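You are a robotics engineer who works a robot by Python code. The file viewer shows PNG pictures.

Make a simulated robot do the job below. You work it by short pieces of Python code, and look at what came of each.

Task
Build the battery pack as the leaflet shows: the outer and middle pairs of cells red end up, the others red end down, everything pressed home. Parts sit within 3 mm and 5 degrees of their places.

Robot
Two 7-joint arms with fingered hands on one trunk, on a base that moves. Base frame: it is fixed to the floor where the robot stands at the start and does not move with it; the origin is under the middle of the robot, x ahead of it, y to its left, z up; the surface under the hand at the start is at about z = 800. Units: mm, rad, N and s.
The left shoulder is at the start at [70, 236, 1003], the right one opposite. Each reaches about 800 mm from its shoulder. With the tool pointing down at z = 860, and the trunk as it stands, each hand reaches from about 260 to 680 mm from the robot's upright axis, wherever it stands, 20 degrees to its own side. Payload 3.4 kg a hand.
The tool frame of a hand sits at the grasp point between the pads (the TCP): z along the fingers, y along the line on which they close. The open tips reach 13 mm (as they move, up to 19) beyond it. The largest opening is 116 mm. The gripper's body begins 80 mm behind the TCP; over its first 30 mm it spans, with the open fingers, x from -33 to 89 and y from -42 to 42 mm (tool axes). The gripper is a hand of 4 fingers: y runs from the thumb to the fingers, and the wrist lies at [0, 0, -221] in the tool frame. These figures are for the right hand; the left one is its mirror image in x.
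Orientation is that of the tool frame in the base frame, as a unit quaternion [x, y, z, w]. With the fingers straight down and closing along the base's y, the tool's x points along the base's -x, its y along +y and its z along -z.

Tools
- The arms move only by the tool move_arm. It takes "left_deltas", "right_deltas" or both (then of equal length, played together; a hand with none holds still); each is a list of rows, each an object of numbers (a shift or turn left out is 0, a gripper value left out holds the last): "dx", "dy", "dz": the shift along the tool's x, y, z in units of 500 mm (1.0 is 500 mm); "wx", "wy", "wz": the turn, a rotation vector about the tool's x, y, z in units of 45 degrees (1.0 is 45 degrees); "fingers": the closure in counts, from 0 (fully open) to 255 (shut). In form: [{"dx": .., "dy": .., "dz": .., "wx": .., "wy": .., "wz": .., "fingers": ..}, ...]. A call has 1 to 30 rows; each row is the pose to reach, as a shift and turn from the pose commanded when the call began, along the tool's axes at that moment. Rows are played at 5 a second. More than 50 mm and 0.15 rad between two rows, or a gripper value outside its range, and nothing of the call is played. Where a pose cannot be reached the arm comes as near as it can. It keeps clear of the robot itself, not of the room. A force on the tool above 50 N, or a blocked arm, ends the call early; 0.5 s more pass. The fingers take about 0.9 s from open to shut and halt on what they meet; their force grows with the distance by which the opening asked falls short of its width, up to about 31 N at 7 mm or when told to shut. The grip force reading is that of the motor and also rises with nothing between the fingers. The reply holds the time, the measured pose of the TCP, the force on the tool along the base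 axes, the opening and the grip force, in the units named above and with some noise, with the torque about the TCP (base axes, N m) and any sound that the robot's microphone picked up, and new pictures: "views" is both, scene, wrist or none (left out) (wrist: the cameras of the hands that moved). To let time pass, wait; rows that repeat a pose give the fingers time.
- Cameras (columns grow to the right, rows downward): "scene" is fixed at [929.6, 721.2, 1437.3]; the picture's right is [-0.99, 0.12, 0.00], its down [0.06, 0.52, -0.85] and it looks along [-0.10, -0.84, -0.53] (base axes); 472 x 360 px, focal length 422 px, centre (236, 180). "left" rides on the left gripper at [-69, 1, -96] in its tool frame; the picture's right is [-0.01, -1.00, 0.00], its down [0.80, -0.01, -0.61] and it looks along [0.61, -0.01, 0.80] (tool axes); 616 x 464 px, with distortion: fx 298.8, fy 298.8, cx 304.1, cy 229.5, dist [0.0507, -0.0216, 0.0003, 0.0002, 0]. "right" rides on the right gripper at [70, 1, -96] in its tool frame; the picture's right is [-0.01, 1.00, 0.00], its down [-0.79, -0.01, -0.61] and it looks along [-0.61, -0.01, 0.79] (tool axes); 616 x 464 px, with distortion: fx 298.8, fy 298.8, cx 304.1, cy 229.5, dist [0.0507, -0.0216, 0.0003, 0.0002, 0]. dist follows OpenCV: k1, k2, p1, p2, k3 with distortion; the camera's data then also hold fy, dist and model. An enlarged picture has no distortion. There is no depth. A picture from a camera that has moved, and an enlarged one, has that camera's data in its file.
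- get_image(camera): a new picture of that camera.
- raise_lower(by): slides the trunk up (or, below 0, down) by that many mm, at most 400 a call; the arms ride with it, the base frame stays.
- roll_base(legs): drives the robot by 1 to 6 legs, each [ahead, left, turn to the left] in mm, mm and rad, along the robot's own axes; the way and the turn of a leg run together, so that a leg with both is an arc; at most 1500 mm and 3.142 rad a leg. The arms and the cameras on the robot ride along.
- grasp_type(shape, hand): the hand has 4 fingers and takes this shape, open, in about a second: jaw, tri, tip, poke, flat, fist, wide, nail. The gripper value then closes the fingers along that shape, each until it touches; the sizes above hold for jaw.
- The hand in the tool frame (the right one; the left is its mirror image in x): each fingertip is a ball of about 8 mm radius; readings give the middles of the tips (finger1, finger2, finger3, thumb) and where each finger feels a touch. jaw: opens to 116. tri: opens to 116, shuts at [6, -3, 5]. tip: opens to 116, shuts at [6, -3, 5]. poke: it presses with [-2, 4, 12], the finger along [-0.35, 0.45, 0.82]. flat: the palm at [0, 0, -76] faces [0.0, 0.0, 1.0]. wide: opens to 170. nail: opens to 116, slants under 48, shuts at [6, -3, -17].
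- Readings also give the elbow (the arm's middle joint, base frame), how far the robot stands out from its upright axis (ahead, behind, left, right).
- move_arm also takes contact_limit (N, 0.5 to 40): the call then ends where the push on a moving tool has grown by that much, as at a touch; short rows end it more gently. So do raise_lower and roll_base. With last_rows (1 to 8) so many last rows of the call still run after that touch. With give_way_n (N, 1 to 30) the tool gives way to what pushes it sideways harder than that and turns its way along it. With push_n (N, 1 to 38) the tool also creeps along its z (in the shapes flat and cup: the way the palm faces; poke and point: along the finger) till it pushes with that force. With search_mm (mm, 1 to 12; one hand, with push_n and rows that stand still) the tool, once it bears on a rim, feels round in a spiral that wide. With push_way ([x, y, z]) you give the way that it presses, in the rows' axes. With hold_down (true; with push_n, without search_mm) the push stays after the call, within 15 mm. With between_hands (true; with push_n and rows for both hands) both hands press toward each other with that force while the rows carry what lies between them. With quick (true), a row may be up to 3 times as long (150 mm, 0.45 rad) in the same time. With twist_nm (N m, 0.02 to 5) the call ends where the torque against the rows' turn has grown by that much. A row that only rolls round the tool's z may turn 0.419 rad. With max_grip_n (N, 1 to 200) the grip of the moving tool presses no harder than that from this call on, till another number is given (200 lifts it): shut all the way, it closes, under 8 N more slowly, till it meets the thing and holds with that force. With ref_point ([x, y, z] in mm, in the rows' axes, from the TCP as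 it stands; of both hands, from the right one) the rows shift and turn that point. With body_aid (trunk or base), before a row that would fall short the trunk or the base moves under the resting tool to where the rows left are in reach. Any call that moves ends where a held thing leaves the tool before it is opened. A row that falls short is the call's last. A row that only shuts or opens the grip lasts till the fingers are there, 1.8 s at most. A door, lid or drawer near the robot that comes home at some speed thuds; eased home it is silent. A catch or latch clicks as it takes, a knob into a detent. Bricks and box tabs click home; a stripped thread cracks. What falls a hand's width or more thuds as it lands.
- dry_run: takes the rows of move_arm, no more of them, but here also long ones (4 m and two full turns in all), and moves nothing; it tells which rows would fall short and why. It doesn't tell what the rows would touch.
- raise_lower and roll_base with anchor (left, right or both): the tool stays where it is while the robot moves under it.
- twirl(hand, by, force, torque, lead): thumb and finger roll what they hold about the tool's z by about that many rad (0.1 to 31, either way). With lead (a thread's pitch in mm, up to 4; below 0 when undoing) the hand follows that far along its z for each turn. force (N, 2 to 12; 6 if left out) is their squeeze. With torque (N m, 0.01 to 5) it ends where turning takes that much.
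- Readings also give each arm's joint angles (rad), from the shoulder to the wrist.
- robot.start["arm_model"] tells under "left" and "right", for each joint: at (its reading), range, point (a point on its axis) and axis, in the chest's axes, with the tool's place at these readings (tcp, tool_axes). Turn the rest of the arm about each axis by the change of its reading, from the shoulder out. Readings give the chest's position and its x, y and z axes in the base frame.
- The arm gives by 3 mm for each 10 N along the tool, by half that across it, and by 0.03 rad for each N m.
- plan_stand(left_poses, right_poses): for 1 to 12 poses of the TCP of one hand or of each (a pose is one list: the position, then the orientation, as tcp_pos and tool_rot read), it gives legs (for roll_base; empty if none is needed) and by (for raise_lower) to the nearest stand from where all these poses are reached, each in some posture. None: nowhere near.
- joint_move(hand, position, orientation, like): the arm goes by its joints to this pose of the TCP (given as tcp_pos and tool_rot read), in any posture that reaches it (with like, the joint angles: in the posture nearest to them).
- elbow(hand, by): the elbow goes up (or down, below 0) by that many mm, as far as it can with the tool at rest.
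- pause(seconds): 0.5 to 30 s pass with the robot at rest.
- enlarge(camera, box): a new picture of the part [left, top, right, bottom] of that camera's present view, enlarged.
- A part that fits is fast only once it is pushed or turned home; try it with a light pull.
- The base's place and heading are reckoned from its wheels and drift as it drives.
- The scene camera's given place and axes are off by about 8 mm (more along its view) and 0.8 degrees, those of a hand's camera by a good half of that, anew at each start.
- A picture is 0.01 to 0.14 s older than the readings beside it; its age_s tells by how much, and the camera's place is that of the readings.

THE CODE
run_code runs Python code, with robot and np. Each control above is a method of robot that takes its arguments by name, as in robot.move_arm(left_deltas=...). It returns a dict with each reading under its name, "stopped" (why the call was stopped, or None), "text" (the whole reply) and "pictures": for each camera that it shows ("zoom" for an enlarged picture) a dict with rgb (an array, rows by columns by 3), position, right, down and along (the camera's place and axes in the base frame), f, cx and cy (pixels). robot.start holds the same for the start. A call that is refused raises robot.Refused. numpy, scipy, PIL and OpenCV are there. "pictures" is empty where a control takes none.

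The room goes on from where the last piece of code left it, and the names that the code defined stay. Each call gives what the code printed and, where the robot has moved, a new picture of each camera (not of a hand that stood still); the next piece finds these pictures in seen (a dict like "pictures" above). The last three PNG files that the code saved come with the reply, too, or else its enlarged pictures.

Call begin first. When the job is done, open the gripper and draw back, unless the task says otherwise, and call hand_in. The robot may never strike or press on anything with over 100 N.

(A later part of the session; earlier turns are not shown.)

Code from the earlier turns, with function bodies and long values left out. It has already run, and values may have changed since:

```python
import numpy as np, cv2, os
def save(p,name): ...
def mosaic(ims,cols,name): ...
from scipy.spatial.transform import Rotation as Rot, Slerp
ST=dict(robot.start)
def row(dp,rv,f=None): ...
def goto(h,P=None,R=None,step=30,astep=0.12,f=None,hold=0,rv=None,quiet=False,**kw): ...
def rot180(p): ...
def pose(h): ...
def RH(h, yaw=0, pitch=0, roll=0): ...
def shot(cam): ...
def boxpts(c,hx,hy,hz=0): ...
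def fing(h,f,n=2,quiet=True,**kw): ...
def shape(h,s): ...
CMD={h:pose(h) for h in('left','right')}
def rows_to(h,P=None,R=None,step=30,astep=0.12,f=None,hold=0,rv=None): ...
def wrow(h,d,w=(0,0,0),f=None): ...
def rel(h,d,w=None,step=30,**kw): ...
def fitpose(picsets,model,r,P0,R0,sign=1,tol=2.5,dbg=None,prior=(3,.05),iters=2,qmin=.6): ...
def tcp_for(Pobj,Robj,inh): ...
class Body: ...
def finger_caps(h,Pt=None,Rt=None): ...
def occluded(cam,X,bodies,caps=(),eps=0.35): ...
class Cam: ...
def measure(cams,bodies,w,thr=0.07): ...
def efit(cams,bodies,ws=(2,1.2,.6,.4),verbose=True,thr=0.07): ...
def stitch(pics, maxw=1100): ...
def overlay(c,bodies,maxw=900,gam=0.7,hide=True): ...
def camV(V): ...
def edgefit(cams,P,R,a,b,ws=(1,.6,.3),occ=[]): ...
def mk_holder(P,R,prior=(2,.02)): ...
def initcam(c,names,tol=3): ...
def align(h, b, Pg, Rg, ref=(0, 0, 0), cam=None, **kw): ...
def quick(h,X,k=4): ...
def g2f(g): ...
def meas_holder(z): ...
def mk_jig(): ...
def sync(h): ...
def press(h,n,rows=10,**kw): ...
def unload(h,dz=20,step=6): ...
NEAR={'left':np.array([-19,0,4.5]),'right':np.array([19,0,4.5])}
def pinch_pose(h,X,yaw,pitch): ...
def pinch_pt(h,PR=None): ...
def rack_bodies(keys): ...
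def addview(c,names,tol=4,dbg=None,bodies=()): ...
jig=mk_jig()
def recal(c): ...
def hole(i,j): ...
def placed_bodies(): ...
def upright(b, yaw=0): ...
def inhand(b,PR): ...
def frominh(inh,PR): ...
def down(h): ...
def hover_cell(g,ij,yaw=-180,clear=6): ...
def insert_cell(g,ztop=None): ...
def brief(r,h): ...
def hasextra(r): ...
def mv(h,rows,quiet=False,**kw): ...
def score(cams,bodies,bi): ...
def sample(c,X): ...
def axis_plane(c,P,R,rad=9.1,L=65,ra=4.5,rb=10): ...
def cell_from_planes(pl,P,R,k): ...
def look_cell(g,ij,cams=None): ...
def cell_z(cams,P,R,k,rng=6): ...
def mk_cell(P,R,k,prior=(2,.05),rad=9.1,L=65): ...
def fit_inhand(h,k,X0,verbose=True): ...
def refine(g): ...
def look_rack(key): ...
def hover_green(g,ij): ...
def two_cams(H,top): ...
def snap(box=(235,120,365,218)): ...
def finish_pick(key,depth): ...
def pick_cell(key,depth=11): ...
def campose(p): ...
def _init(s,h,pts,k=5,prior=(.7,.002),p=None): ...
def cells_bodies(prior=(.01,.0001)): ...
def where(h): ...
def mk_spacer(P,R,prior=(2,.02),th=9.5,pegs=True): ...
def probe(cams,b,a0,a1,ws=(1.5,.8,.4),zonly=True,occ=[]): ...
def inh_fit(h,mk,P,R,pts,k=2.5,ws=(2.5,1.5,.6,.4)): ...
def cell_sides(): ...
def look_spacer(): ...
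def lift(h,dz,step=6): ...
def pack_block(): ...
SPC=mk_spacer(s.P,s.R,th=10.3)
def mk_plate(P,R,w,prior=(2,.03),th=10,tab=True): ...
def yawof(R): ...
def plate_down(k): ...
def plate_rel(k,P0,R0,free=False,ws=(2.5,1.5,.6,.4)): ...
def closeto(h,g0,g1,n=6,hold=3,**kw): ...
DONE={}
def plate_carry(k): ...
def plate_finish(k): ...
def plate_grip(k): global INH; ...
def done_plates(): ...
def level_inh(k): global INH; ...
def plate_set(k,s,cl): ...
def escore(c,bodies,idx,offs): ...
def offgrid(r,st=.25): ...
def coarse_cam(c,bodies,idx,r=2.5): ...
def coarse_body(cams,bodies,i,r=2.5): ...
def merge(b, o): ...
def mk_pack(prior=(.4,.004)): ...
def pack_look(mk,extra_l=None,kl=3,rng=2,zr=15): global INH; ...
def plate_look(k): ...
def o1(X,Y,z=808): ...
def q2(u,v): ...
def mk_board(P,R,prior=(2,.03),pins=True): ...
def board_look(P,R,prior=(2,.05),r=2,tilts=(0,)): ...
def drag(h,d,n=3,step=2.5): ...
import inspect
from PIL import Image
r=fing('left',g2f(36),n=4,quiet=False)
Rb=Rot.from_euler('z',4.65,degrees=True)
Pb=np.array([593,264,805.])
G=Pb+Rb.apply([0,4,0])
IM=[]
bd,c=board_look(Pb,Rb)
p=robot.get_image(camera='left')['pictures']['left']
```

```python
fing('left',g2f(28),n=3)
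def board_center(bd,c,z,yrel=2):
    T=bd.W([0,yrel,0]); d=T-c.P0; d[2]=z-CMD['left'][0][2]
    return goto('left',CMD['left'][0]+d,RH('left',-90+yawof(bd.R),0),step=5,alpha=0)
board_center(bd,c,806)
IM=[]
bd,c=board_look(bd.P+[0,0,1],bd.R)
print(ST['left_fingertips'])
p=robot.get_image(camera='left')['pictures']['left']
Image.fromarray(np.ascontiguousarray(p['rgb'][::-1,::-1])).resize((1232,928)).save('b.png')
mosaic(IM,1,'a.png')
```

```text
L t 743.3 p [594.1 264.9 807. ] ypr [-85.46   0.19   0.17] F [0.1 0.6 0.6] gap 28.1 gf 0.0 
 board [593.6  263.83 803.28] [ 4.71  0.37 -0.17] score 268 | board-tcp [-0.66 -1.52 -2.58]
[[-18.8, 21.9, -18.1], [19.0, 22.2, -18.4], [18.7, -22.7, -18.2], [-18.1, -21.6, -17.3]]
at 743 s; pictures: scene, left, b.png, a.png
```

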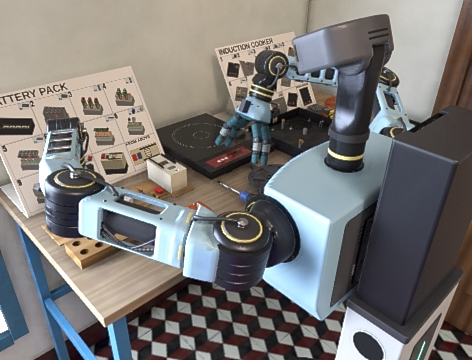

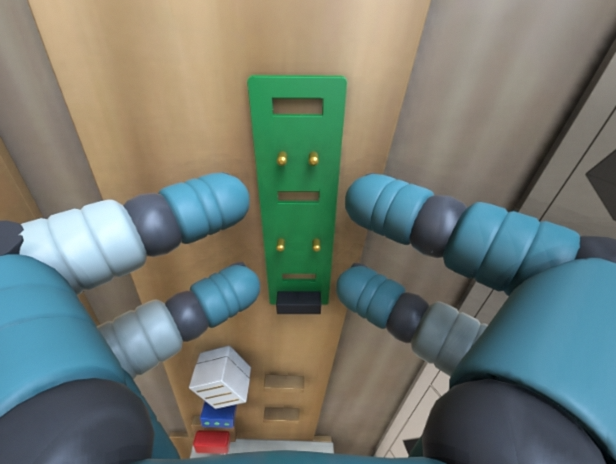

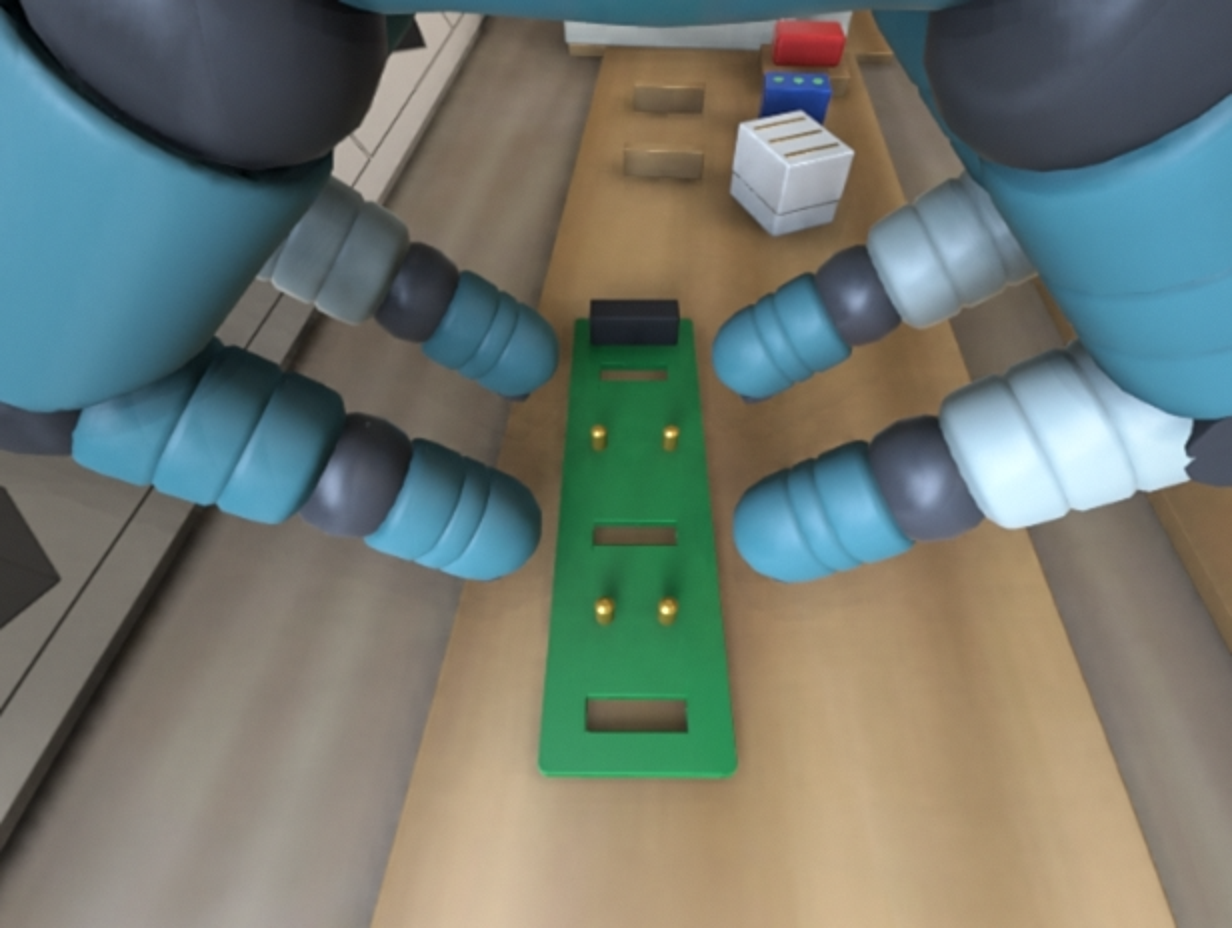

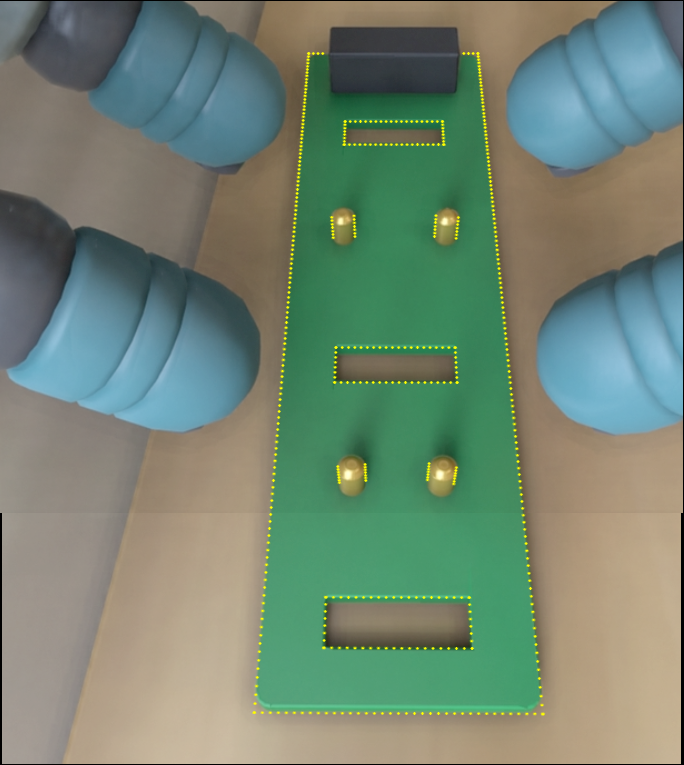

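```python
r=rel('left',[0,0,-14],step=1,contact_limit=2.5,alpha=0); print(r.get('left_touch'),r['left_fingertips'],r['left_torque'])
IM=[]
bd,c=board_look(bd.P,bd.R)
mosaic(IM,1,'a.png')
```

```text
L t 746.4 p [594.2 264.7 795.9] ypr [-85.46   0.08   0.21] F [-0.2 -0.4 -0.1] gap 28.0 gf 0.0 STOP: stopped in row 13 (left hand): the force on the tool changed by as muc
None [[-18.8, 21.9, -18.1], [19.0, 22.2, -18.4], [18.7, -22.7, -18.2], [-18.1, -21.6, -17.3]] [-0.01, -0.05, 0.01]
 board [592.5  262.79 803.04] [ 4.69  0.36 -0.02] score 248 | board-tcp [-0.12 -1.48  7.97]
at 746 s; pictures: scene, left, a.png
```

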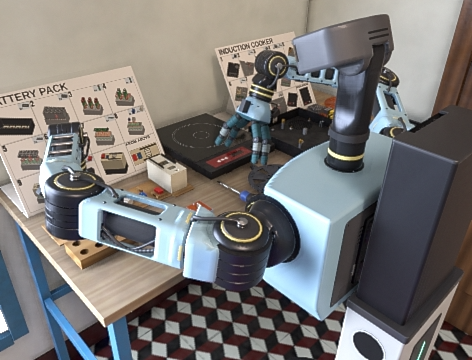

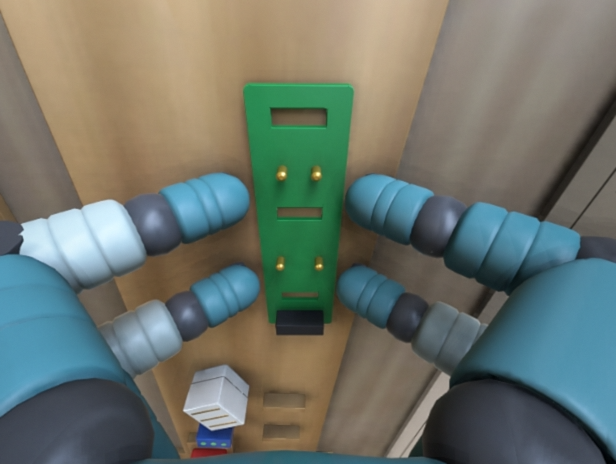

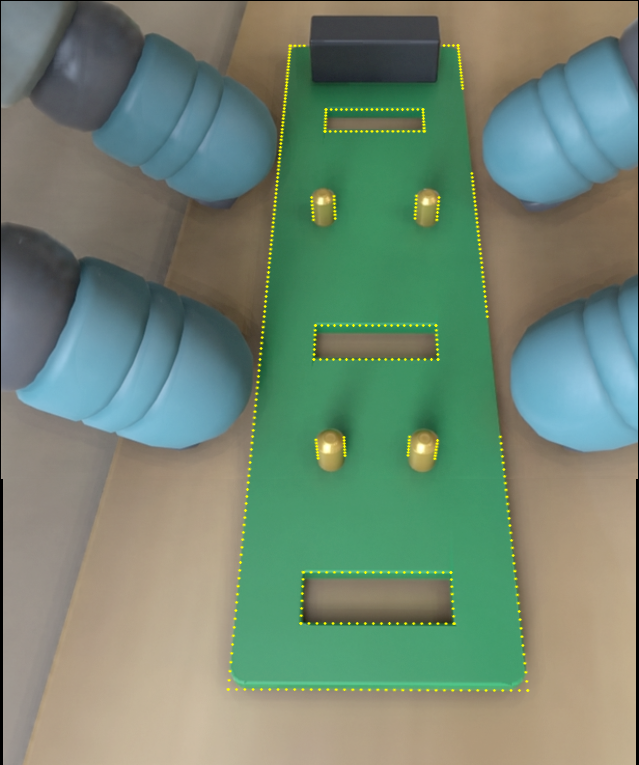

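```python
r=press('left',3,4)
r=mv('left',[row([0,0,0],[0,0,0],255)]*3,push_n=3,max_grip_n=5); print(r.get('left_touch'),r['left_fingertips'],r['left_torque'])
IM=[]
bd,c=board_look(bd.P,bd.R,prior=(2,.08))
mosaic(IM,1,'a.png')
```

```text
L t 747.8 p [594.4 264.6 795.8] ypr [-85.46   0.08   0.21] F [-0.5 -0.7  2.7] gap 27.6 gf 0.1 
   touch [[-19.1, 20.5, -7.8], [18.0, 20.0, -7.6], None, [-23.1, -19.5, -8.1]]
   L t 748.9 p [594.7 264.7 796.2] ypr [-85.6    0.08   0.21] F [-0.5 -0.   2.6] gap 16.8 gf 4.6 
[[-20.5, 13.9, -9.3], [17.1, 13.8, -10.0], [20.1, -13.5, -8.8], [-15.5, -13.9, -9.2]] [[-19.3, 16.3, -16.6], [18.9, 15.8, -17.3], [19.0, -16.9, -16.4], [-19.0, -15.4, -17.6]] [-0.01, -0.01, -0.02]
 board [592.7  263.   803.01] [ 4.83  0.09 -0.15] score 192 | board-tcp [-0.45 -1.31  7.71]
at 749 s; pictures: scene, left, a.png
```

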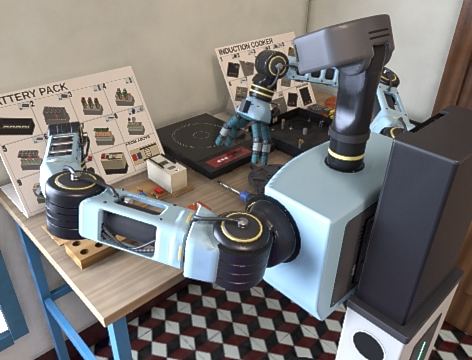

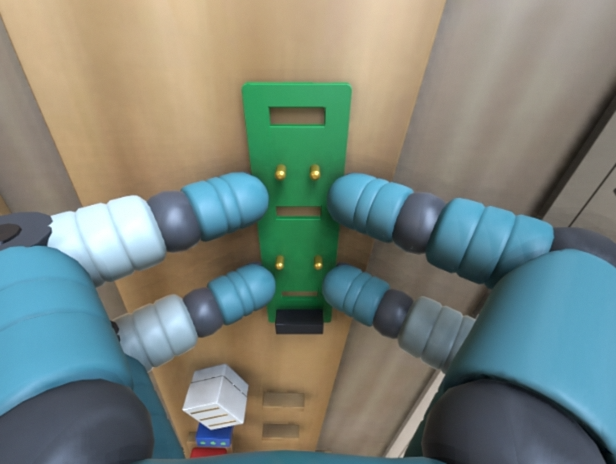

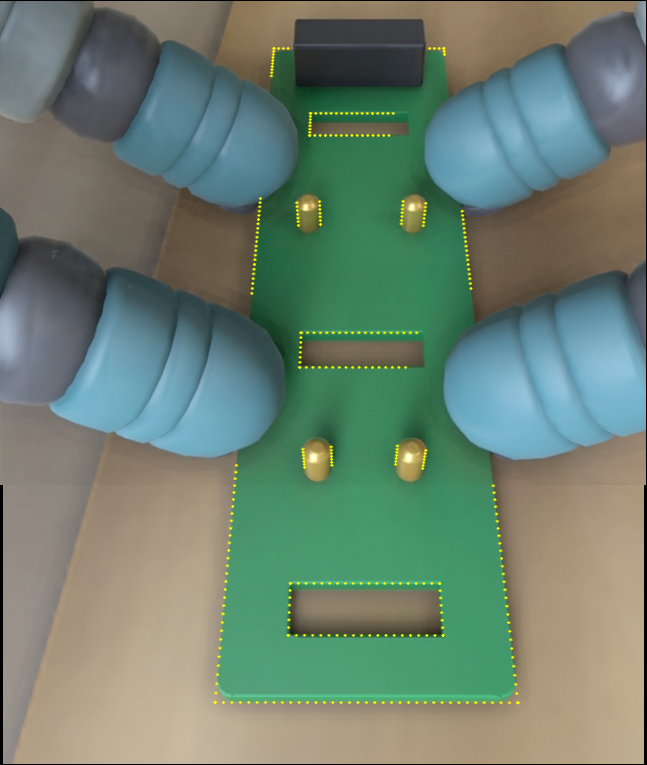

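```python
INH=inhand(bd,c.tcp())
r=lift('left',9,step=1.5); print(r.get('left_touch'),r['left_fingertips'])
IM=[]
P,R=frominh(INH,pose('left'))
bd,c=board_look(P,R,prior=(2,.08)); INH=inhand(bd,c.tcp()); print(INH[0])
mosaic(IM,1,'a.png')
```

```text
L t 750.4 p [593.5 264.6 803.4] ypr [-85.46   0.08   0.21] F [-0.3 -0.6  0. ] gap 16.9 gf 4.9 
[[-19.7, 13.7, -8.8], [17.3, 14.1, -9.7], [20.0, -13.5, -9.3], [-16.3, -13.6, -9.8]] [[-19.3, 16.3, -16.6], [18.9, 15.8, -17.3], [19.0, -16.9, -16.4], [-19.0, -15.4, -17.6]]
 board [594.39 264.39 811.34] [ 4.85 -0.01 -0.68] score 190 | board-tcp [-0.44 -1.26  8.03]
[ 1.23  0.51 -8.03]
at 750 s; pictures: scene, left, a.png
```

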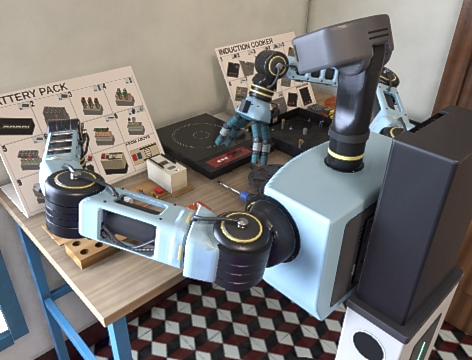

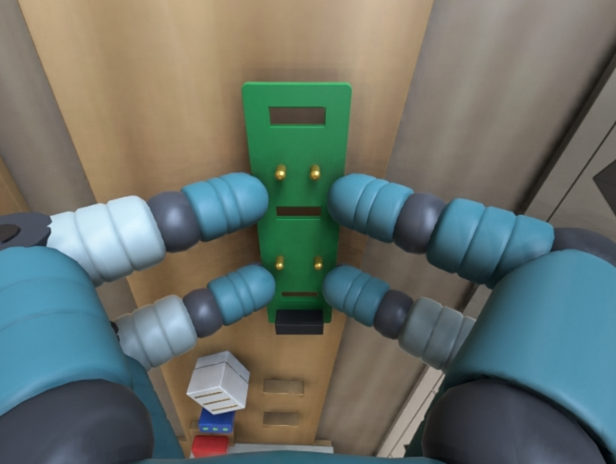

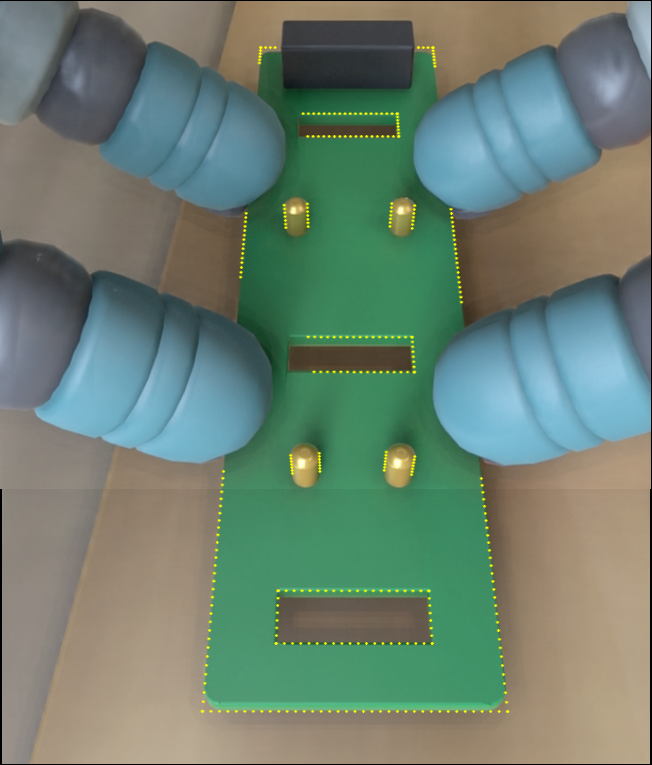

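```python
lift('left',40,step=5); lift('left',65,step=10)
Pt,Rt=tcp_for(SPC.W([0,0,30]),Rot.from_euler('z',yawof(SPC.R),degrees=True),INH); print(Pt)
goto('left',[Pt[0],Pt[1],CMD['left'][0][2]],RH('left',-90+0.6,0),step=12)
goto('right',[343,-75,925],RH('right',90,24))
goto('left',[Pt[0],Pt[1],Pt[2]],step=5); print(ST['left_touch'])
IM=[]
s,cl=pack_look(lambda P,R:mk_board(P,R,(1,.02)),zr=30)
mosaic(IM,2,'a.png') if sum(i.shape[1] for i in IM)<=2000 and max(i.shape[1] for i in IM)<=1000 else (save(IM[0],'a.png'),save(IM[1],'b.png'))
```

```text
L t 752.3 p [594.8 265.4 843.7] ypr [-85.46   0.08   0.21] F [ 0.1  0.  -0.4] gap 16.9 gf 5.1 
   L t 754.2 p [594.9 264.1 909.1] ypr [-85.46   0.08   0.21] F [-0.4 -0.9  1. ] gap 16.9 gf 5.0 
[342.77 128.18 897.14]
   L t 759.7 p [340.8 128.2 908.7] ypr [-89.23  -0.07  -0.22] F [0.6 0.  0.4] gap 17.3 gf 5.3 
   R t 760.9 p [342.7 -75.6 924.1] ypr [90.15 23.95  0.01] F [0.  0.7 0.4] gap 115.7 gf 0.0 
   L t 761.9 p [343.8 128.1 897.4] ypr [-89.34  -0.07  -0.22] F [-0.4 -0.4 -0.2] gap 16.7 gf 5.3 
[[-19.9, 14.1, -9.1], [17.3, 14.0, -9.1], [20.6, -13.9, -8.2], [-17.2, -13.2, -8.0]]
 scores jig [81, 172] pack [200, 350] part [189, 128] | pack [342.27 127.52 875.34] [0.45 0.04 0.08] 
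 part in pack frame [ 0.91 -0.03 30.12] [ 0.69  0.78 -0.62]
at 762 s; pictures: scene, right, left, a.png
```

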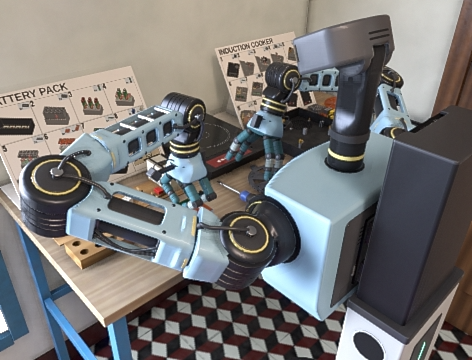

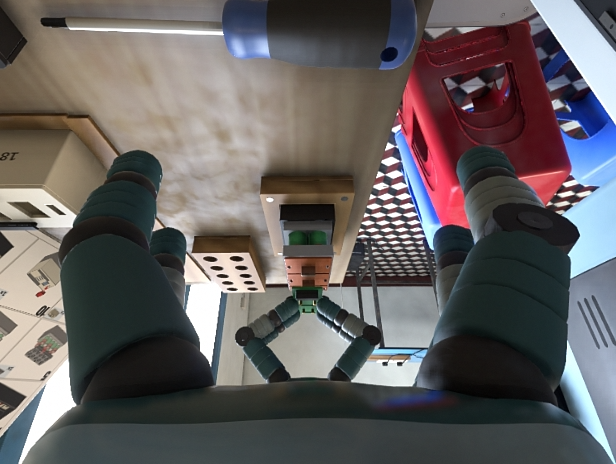

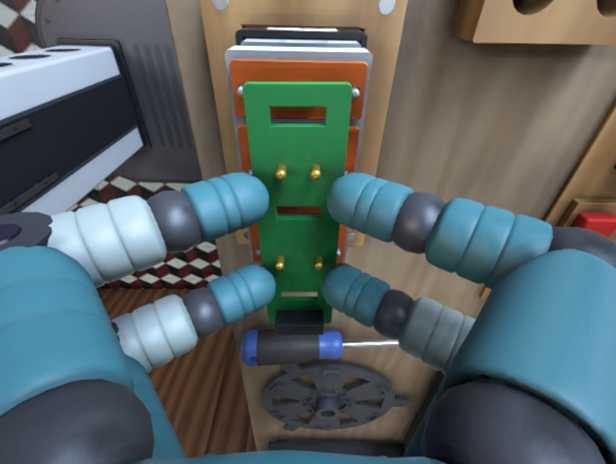

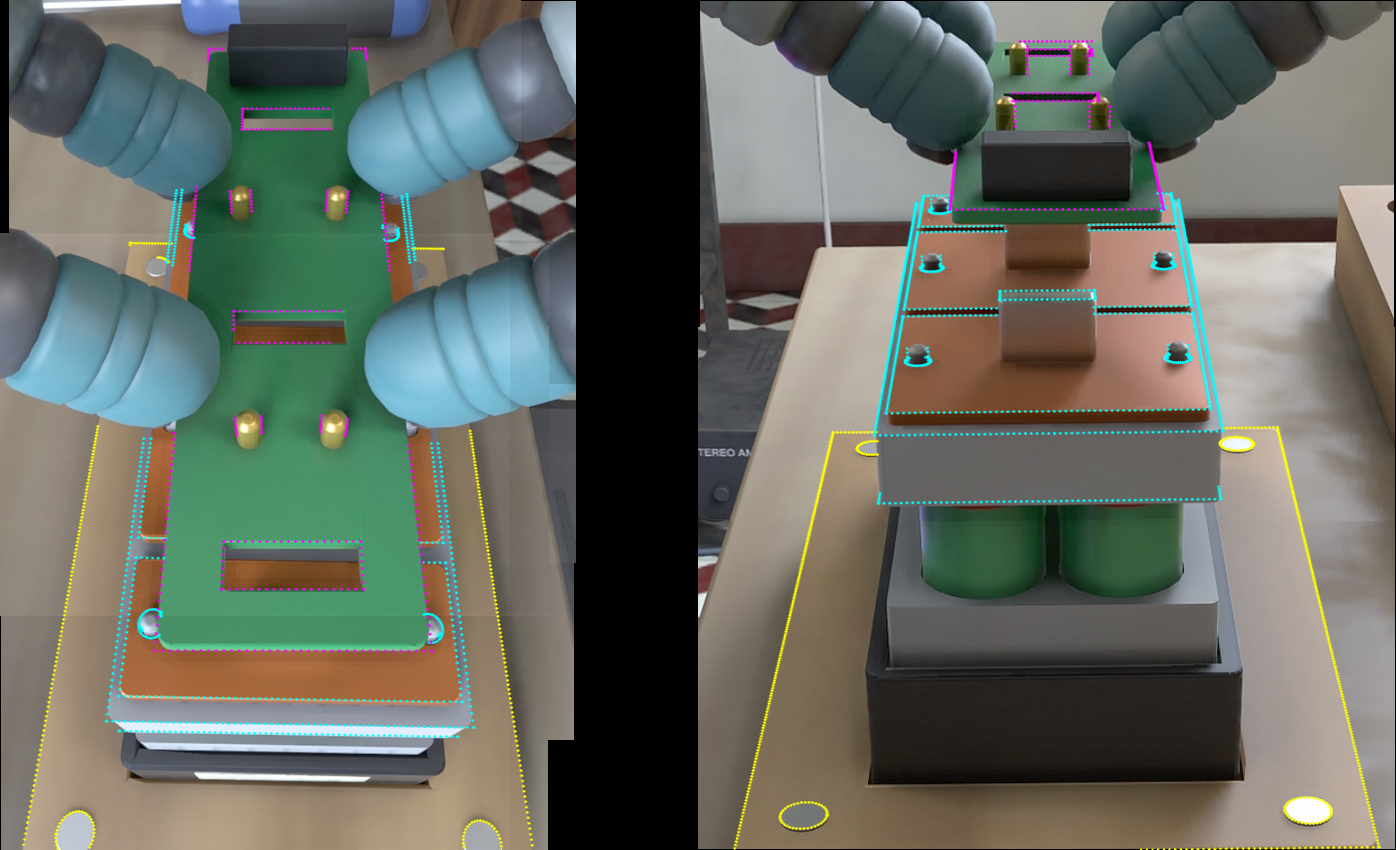

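```python
mkb=lambda P,R:mk_board(P,R,(1,.02))
def show2():
    a,b=IM[-2:]
    h=max(a.shape[0],b.shape[0]); M=np.zeros((h,a.shape[1]+b.shape[1],3),np.uint8); M[:a.shape[0],:a.shape[1]]=a; M[:b.shape[0],a.shape[1]:]=b; save(M,'a.png')
for it in range(3):
    align('left',s,SPC.W([0,0,16.3]),Rot.from_euler('z',yawof(SPC.R),degrees=True),cam=cl,step=3,quiet=True)
    IM=[]; s,cl=pack_look(mkb,zr=20)
    e=SPC.R.inv().apply(s.P-SPC.P)
    if np.abs(e[:2]).max()<.3 and abs(yawof(SPC.R.inv()*s.R))<.3: break
show2()
```

```text
align: shift [ -0.79   0.11 -13.8 ] turn [ 0.55 -0.81 -0.69]
 scores jig [113, 179] pack [193, 227] part [180, 117] | pack [342.26 127.54 875.38] [ 0.44 -0.04  0.26] 
 part in pack frame [-0.16 -0.05 15.96] [ 0.16  0.07 -0.43]
at 763 s; pictures: scene, left, a.png
```

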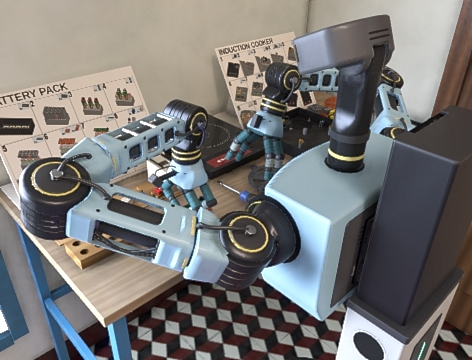

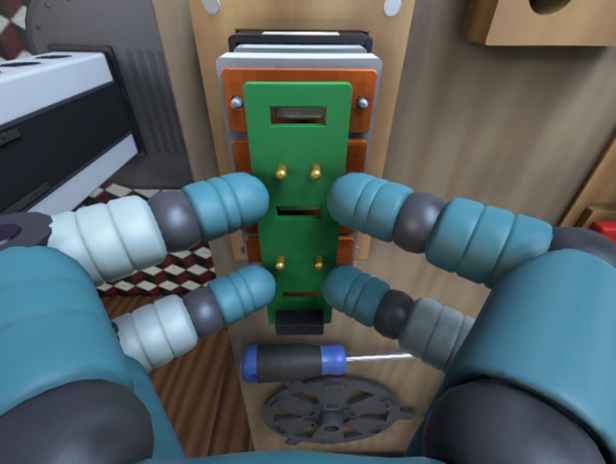

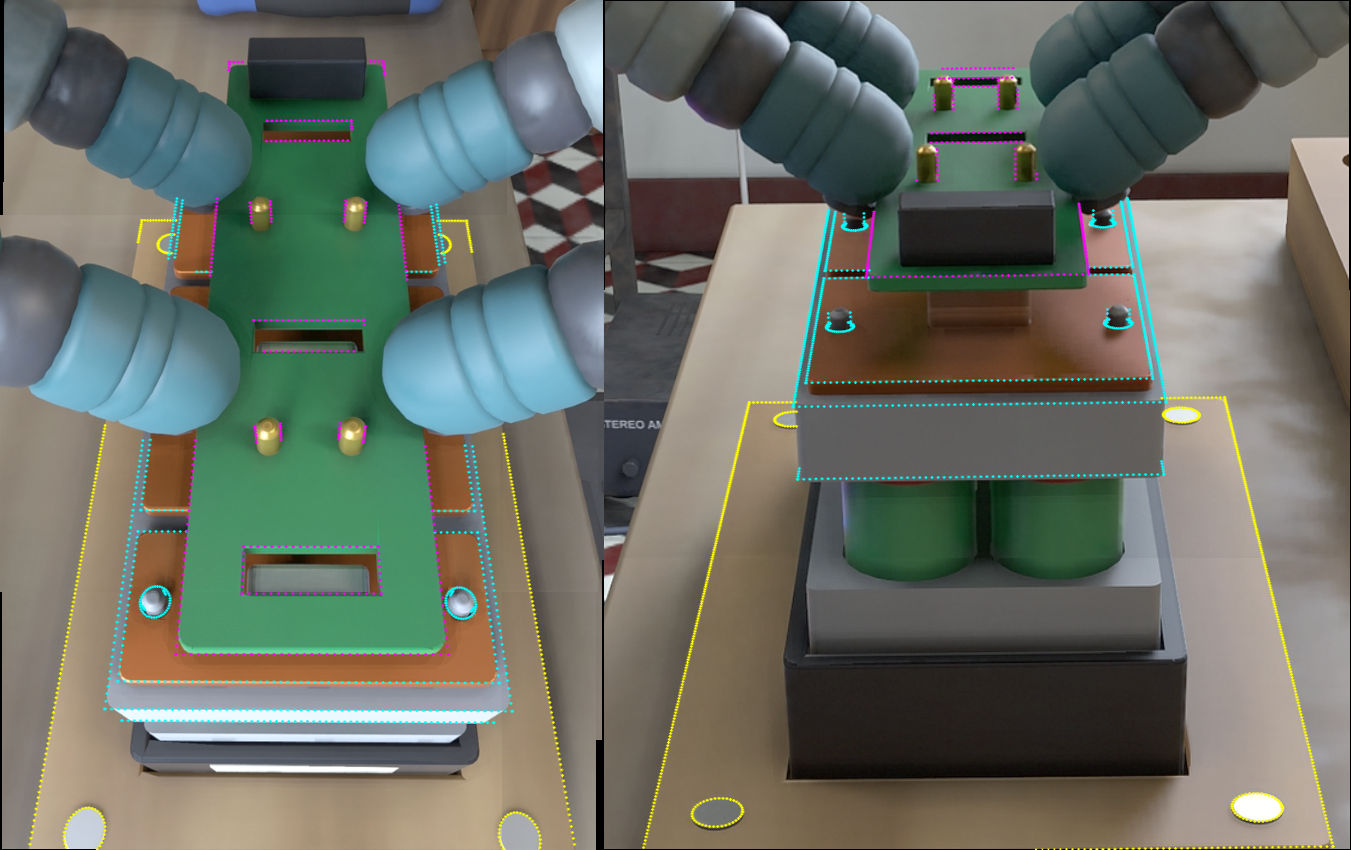

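```python
r=rel('left',[0.05,0,-6],step=.6,contact_limit=2,alpha=0); print(r.get('left_touch'))
IM=[]; s,cl=pack_look(mkb,zr=20); show2()
```

```text
L t 766.1 p [342.1 127.8 878.3] ypr [-89.84  -0.47   0.76] F [ 0.8  0.2 -0.4] gap 16.9 gf 5.2 
[[-19.2, 13.7, -9.8], [16.4, 14.3, -8.9], [19.9, -14.5, -9.5], [-17.0, -13.9, -8.8]]
 scores jig [99, 178] pack [236, 203] part [170, 101] | pack [342.3  127.44 875.23] [0.45 0.02 0.13] 
 part in pack frame [ 0.03 -0.5  10.55] [ 0.16 -0.52  0.27]
at 766 s; pictures: scene, left, a.png
```

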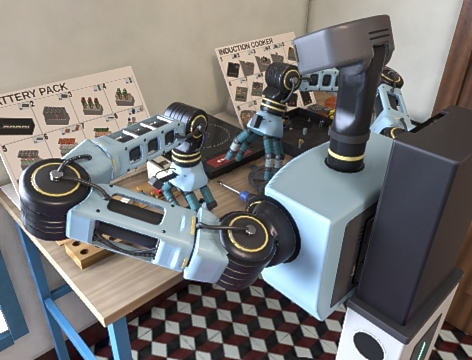

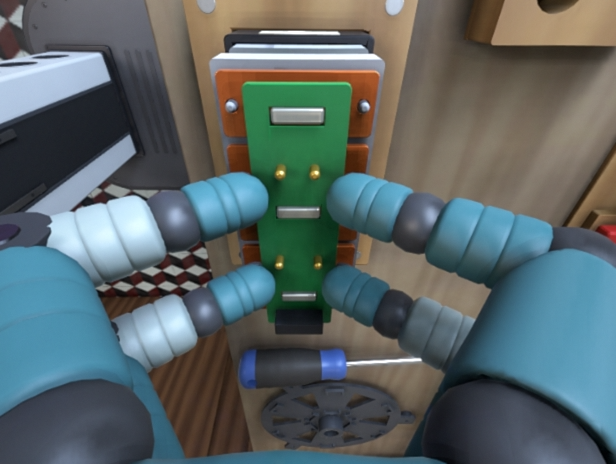

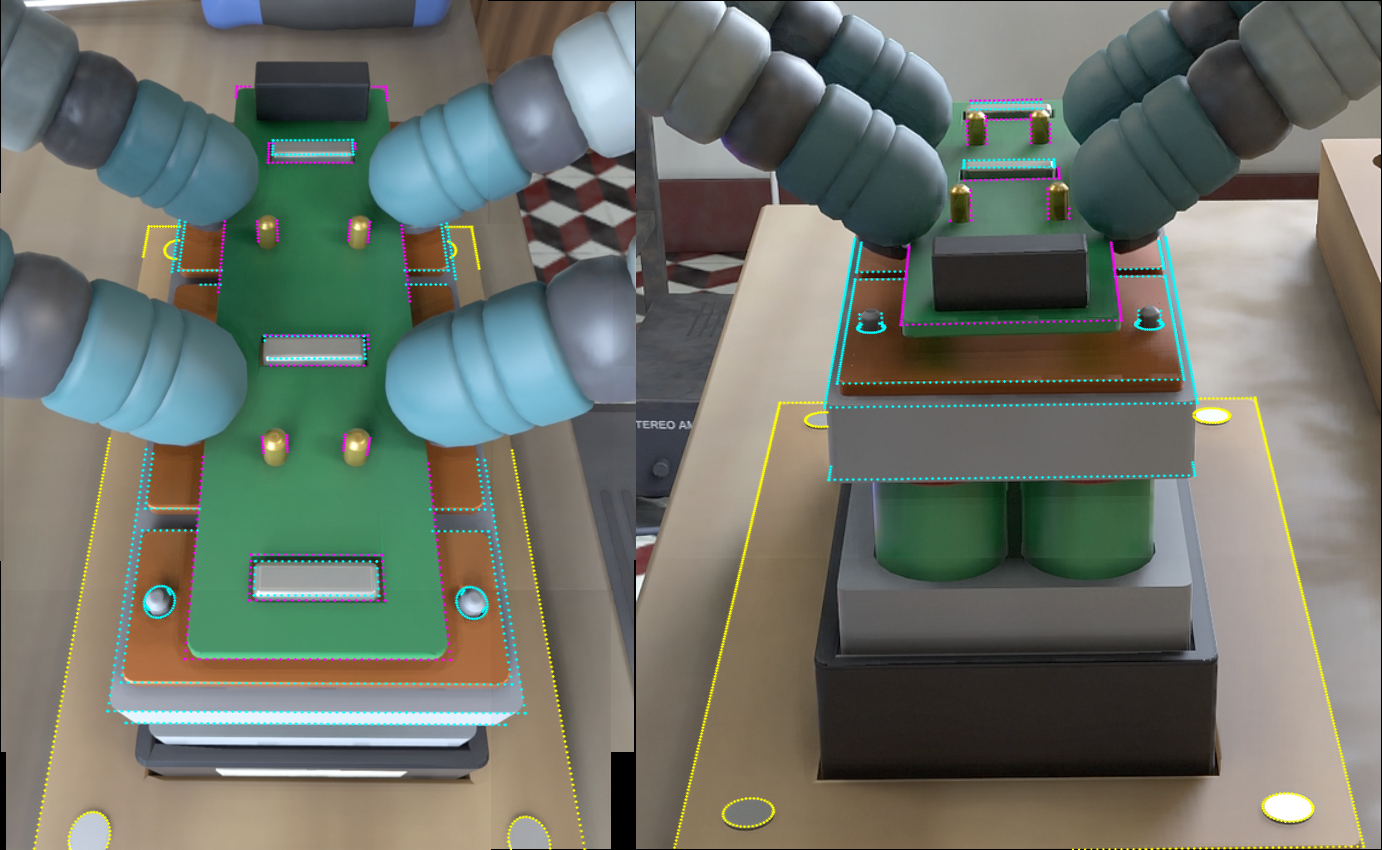

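```python
r=rel('left',[0,0.3,-8],step=.6,contact_limit=2.5,alpha=0); print(r.get('left_touch'))
IM=[]; s,cl=pack_look(mkb,zr=20); show2()
```

```text
L t 769.5 p [341.9 129.8 871.4] ypr [-89.84  -0.4    0.61] F [-0.4 -0.6  2.3] gap 17.0 gf 5.1 STOP: stopped in row 14 (left hand): the force on the tool changed by as muc
[[-19.3, 14.0, -9.0], [17.3, 14.0, -8.7], [19.5, -13.8, -9.0], [-16.5, -14.1, -8.4]]
 scores jig [105, 178] pack [243, 203] part [141, 67] | pack [342.17 127.77 875.17] [ 0.62 -0.04  0.02] 
 part in pack frame [-0.41 -0.25  3.68] [-0.03  0.02  0.51]
at 770 s; pictures: scene, left, a.png
```

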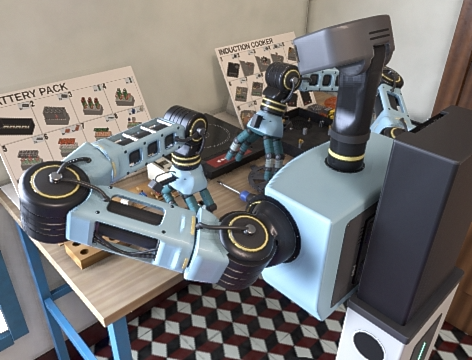

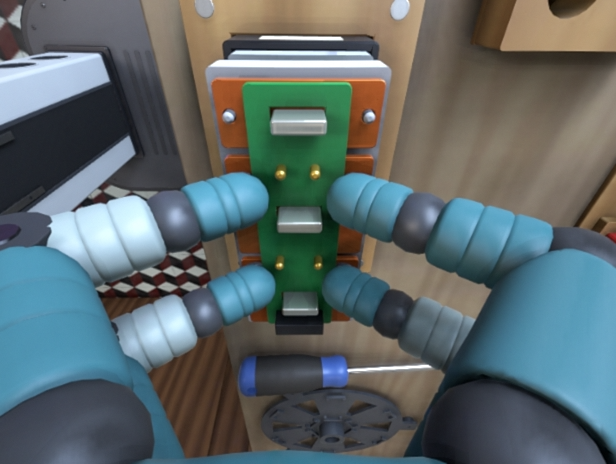

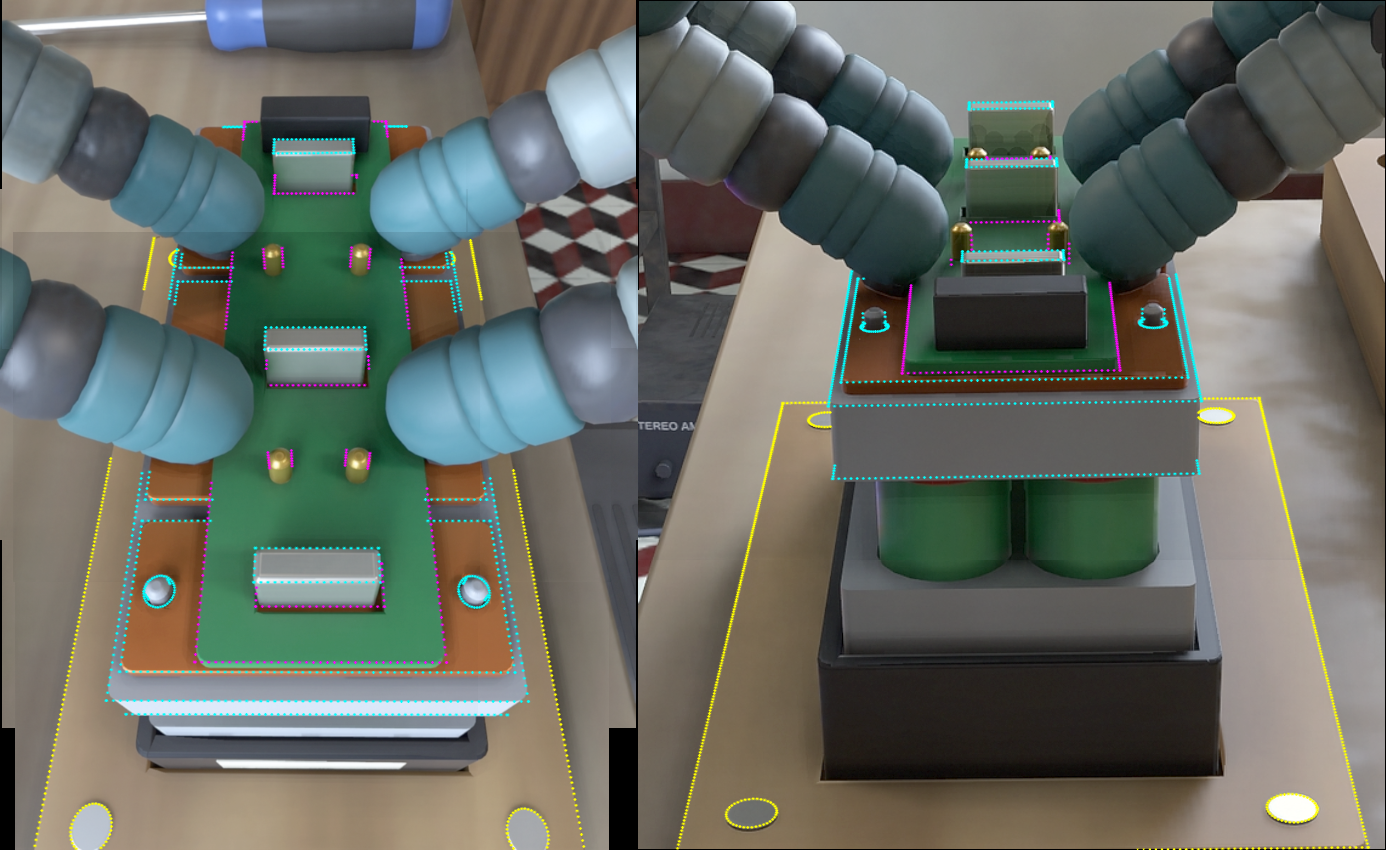

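```python
fing('left',g2f(23),n=3,quiet=False); lift('left',9,step=3)
BD=s
fing('left',g2f(11),n=3,quiet=False); print(ST['left_fingertips'])
cl=Cam('left',boxpts(SPC.P+[0,0,5],26,53,10),3)
pk=mk_pack(); b=mk_board(SPC.W([0,0,4.2]),SPC.R,(.3,.005)); bs=[jig,pk,b,pack_block()]
coarse_cam(cl,bs,[0,1]); efit([cl],bs,ws=(.8,.6,.4),verbose=False); print(pk.R.inv().apply(cl.tcp()[0]-pk.P), pk.R.inv().apply(b.P-pk.P))
save(overlay(cl,bs,1000),'a.png')
```

```text
L t 770.7 p [342.2 129.4 871.8] ypr [-89.84  -0.47   0.76] F [ 0.7 -0.1  0.2] gap 22.6 gf 0.1 
   L t 772.0 p [342.4 129.  879.2] ypr [-89.84  -0.47   0.76] F [-1.   0.3 -0.6] gap 22.6 gf 0.1 
   L t 773.2 p [342.7 129.3 879.4] ypr [-89.84  -0.47   0.76] F [-0.7 -0.4 -0.6] gap 11.3 gf 0.1 
[[-19.3, 14.3, -18.4], [18.5, 13.2, -18.7], [18.9, -13.5, -17.9], [-19.2, -13.3, -17.1]]
[0.67 1.64 4.92] [-0.37  0.29  3.81]
at 773 s; pictures: scene, left, a.png
```

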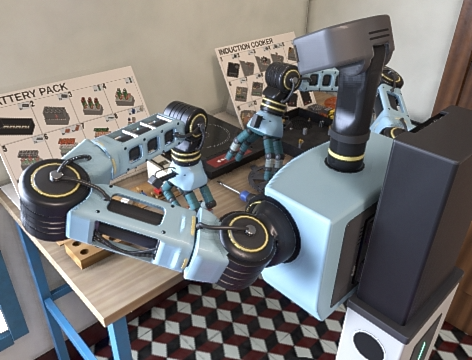

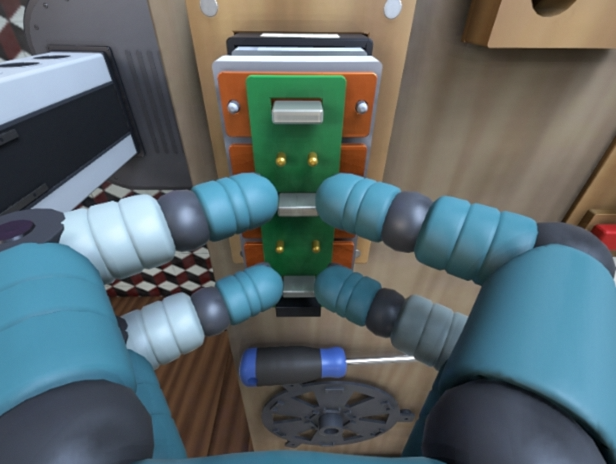

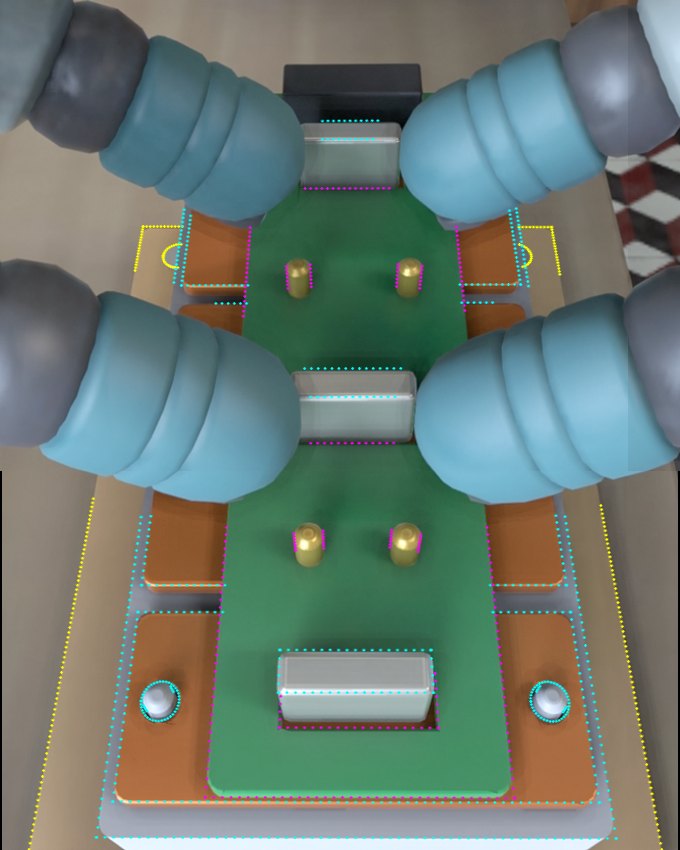

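```python
rel('left',[-0.7,-0.5,0],alpha=0,quiet=True)
r=rel('left',[0,0,-9],step=.8,contact_limit=2.5,alpha=0); print(r.get('left_touch'))
r=press('left',10,5); r=press('left',20,6); print(r['left_fingertips'])
save(np.vstack([cv2.resize(quick('right',SPC.W([0,0,5]),6),(616,464)),cv2.resize(quick('left',SPC.W([0,0,5]),3),(616,464))]),'a.png')
lift('left',25,step=5)
```

```text
L t 776.9 p [342.1 128.4 871.8] ypr [-89.84  -0.36   0.72] F [-0.2 -0.7  1.4] gap 11.7 gf 0.0 STOP: stopped in row 12 (left hand): the force on the tool changed by as muc
[None, [20.7, 10.3, -9.7], [22.4, -11.7, -9.3], None]
   L t 778.5 p [342.5 128.3 871.6] ypr [-89.84  -0.26   0.69] F [-0.5  1.1 10.3] gap 11.0 gf 0.1 
   touch [[-17.1, 9.9, -9.8], [19.7, 10.9, -8.8], [20.2, -10.1, -9.3], None]
   L t 780.3 p [342.4 128.1 871.4] ypr [-89.84  -0.08   0.87] F [-0.3  0.6 21.9] gap 10.7 gf 0.0 
   touch [[-17.7, 9.4, -9.1], [18.6, 9.6, -9.0], [19.4, -11.1, -9.8], [-18.7, -10.2, -9.6]]
[[-18.3, 12.8, -18.0], [18.5, 13.2, -18.7], [18.6, -12.8, -17.8], [-19.5, -13.1, -17.6]]
   L t 781.9 p [341.8 126.8 888.8] ypr [-89.73  -0.47   0.76] F [-0.4  0.7  0.3] gap 11.8 gf 0.0
at 782 s; pictures: scene, left, a.png
```

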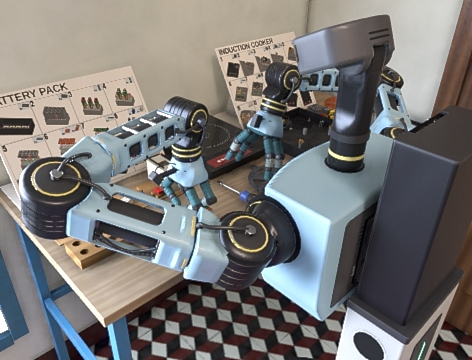

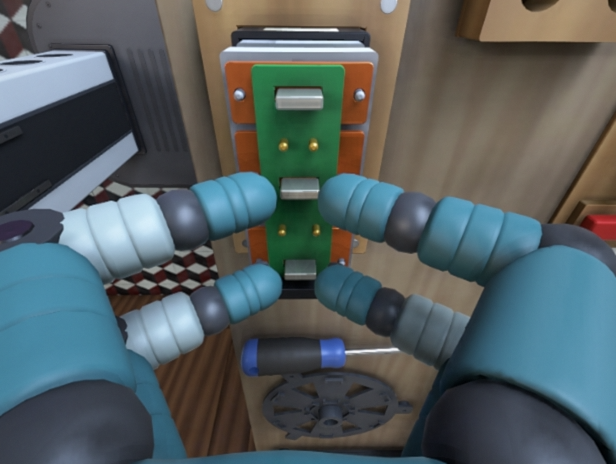

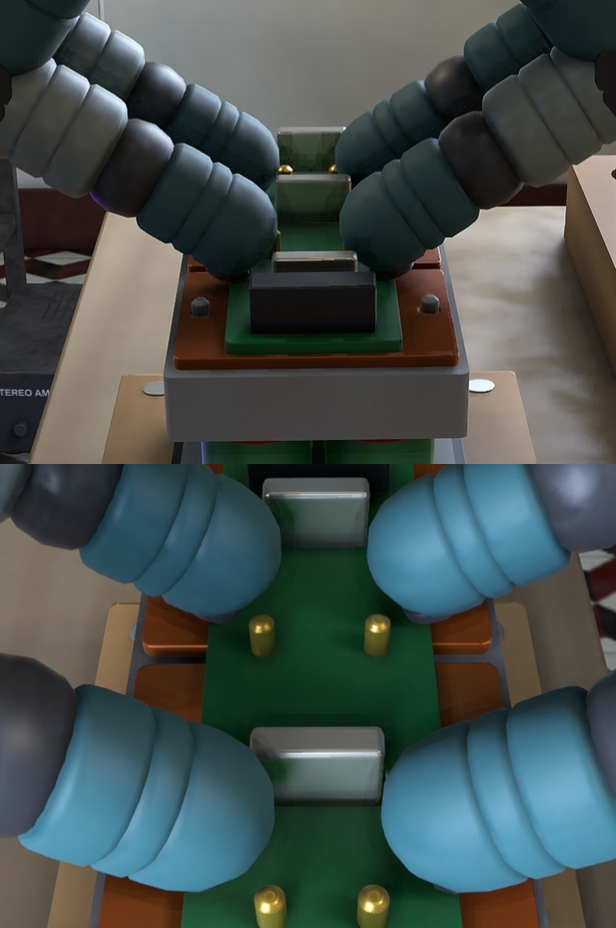

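```python
DONE['board']=1
lift('left',40,step=15); r=shape('left','jaw'); sync('left')
goto('right',[380,-110,945],RH('right',90,25),quiet=True)
goto('left',[480,150,930],RH('left',-45,15),quiet=True)
goto('left',[560,150,900],RH('left',0,35))
p=shot('left'); save(cv2.resize(rot180(p['rgb']),(1232,928)),'a.png')
```

```text
L t 783.0 p [342.7 126.6 929.5] ypr [-89.73  -0.47   0.76] F [-0.4  0.3 -1.2] gap 11.7 gf 0.0 
   L t 788.9 p [559.6 149.6 901.4] ypr [ 0.05 35.07 -0.27] F [ 0.3 -0.3  0.2] gap 115.7 gf 0.0
at 789 s; pictures: scene, right, left, a.png
```

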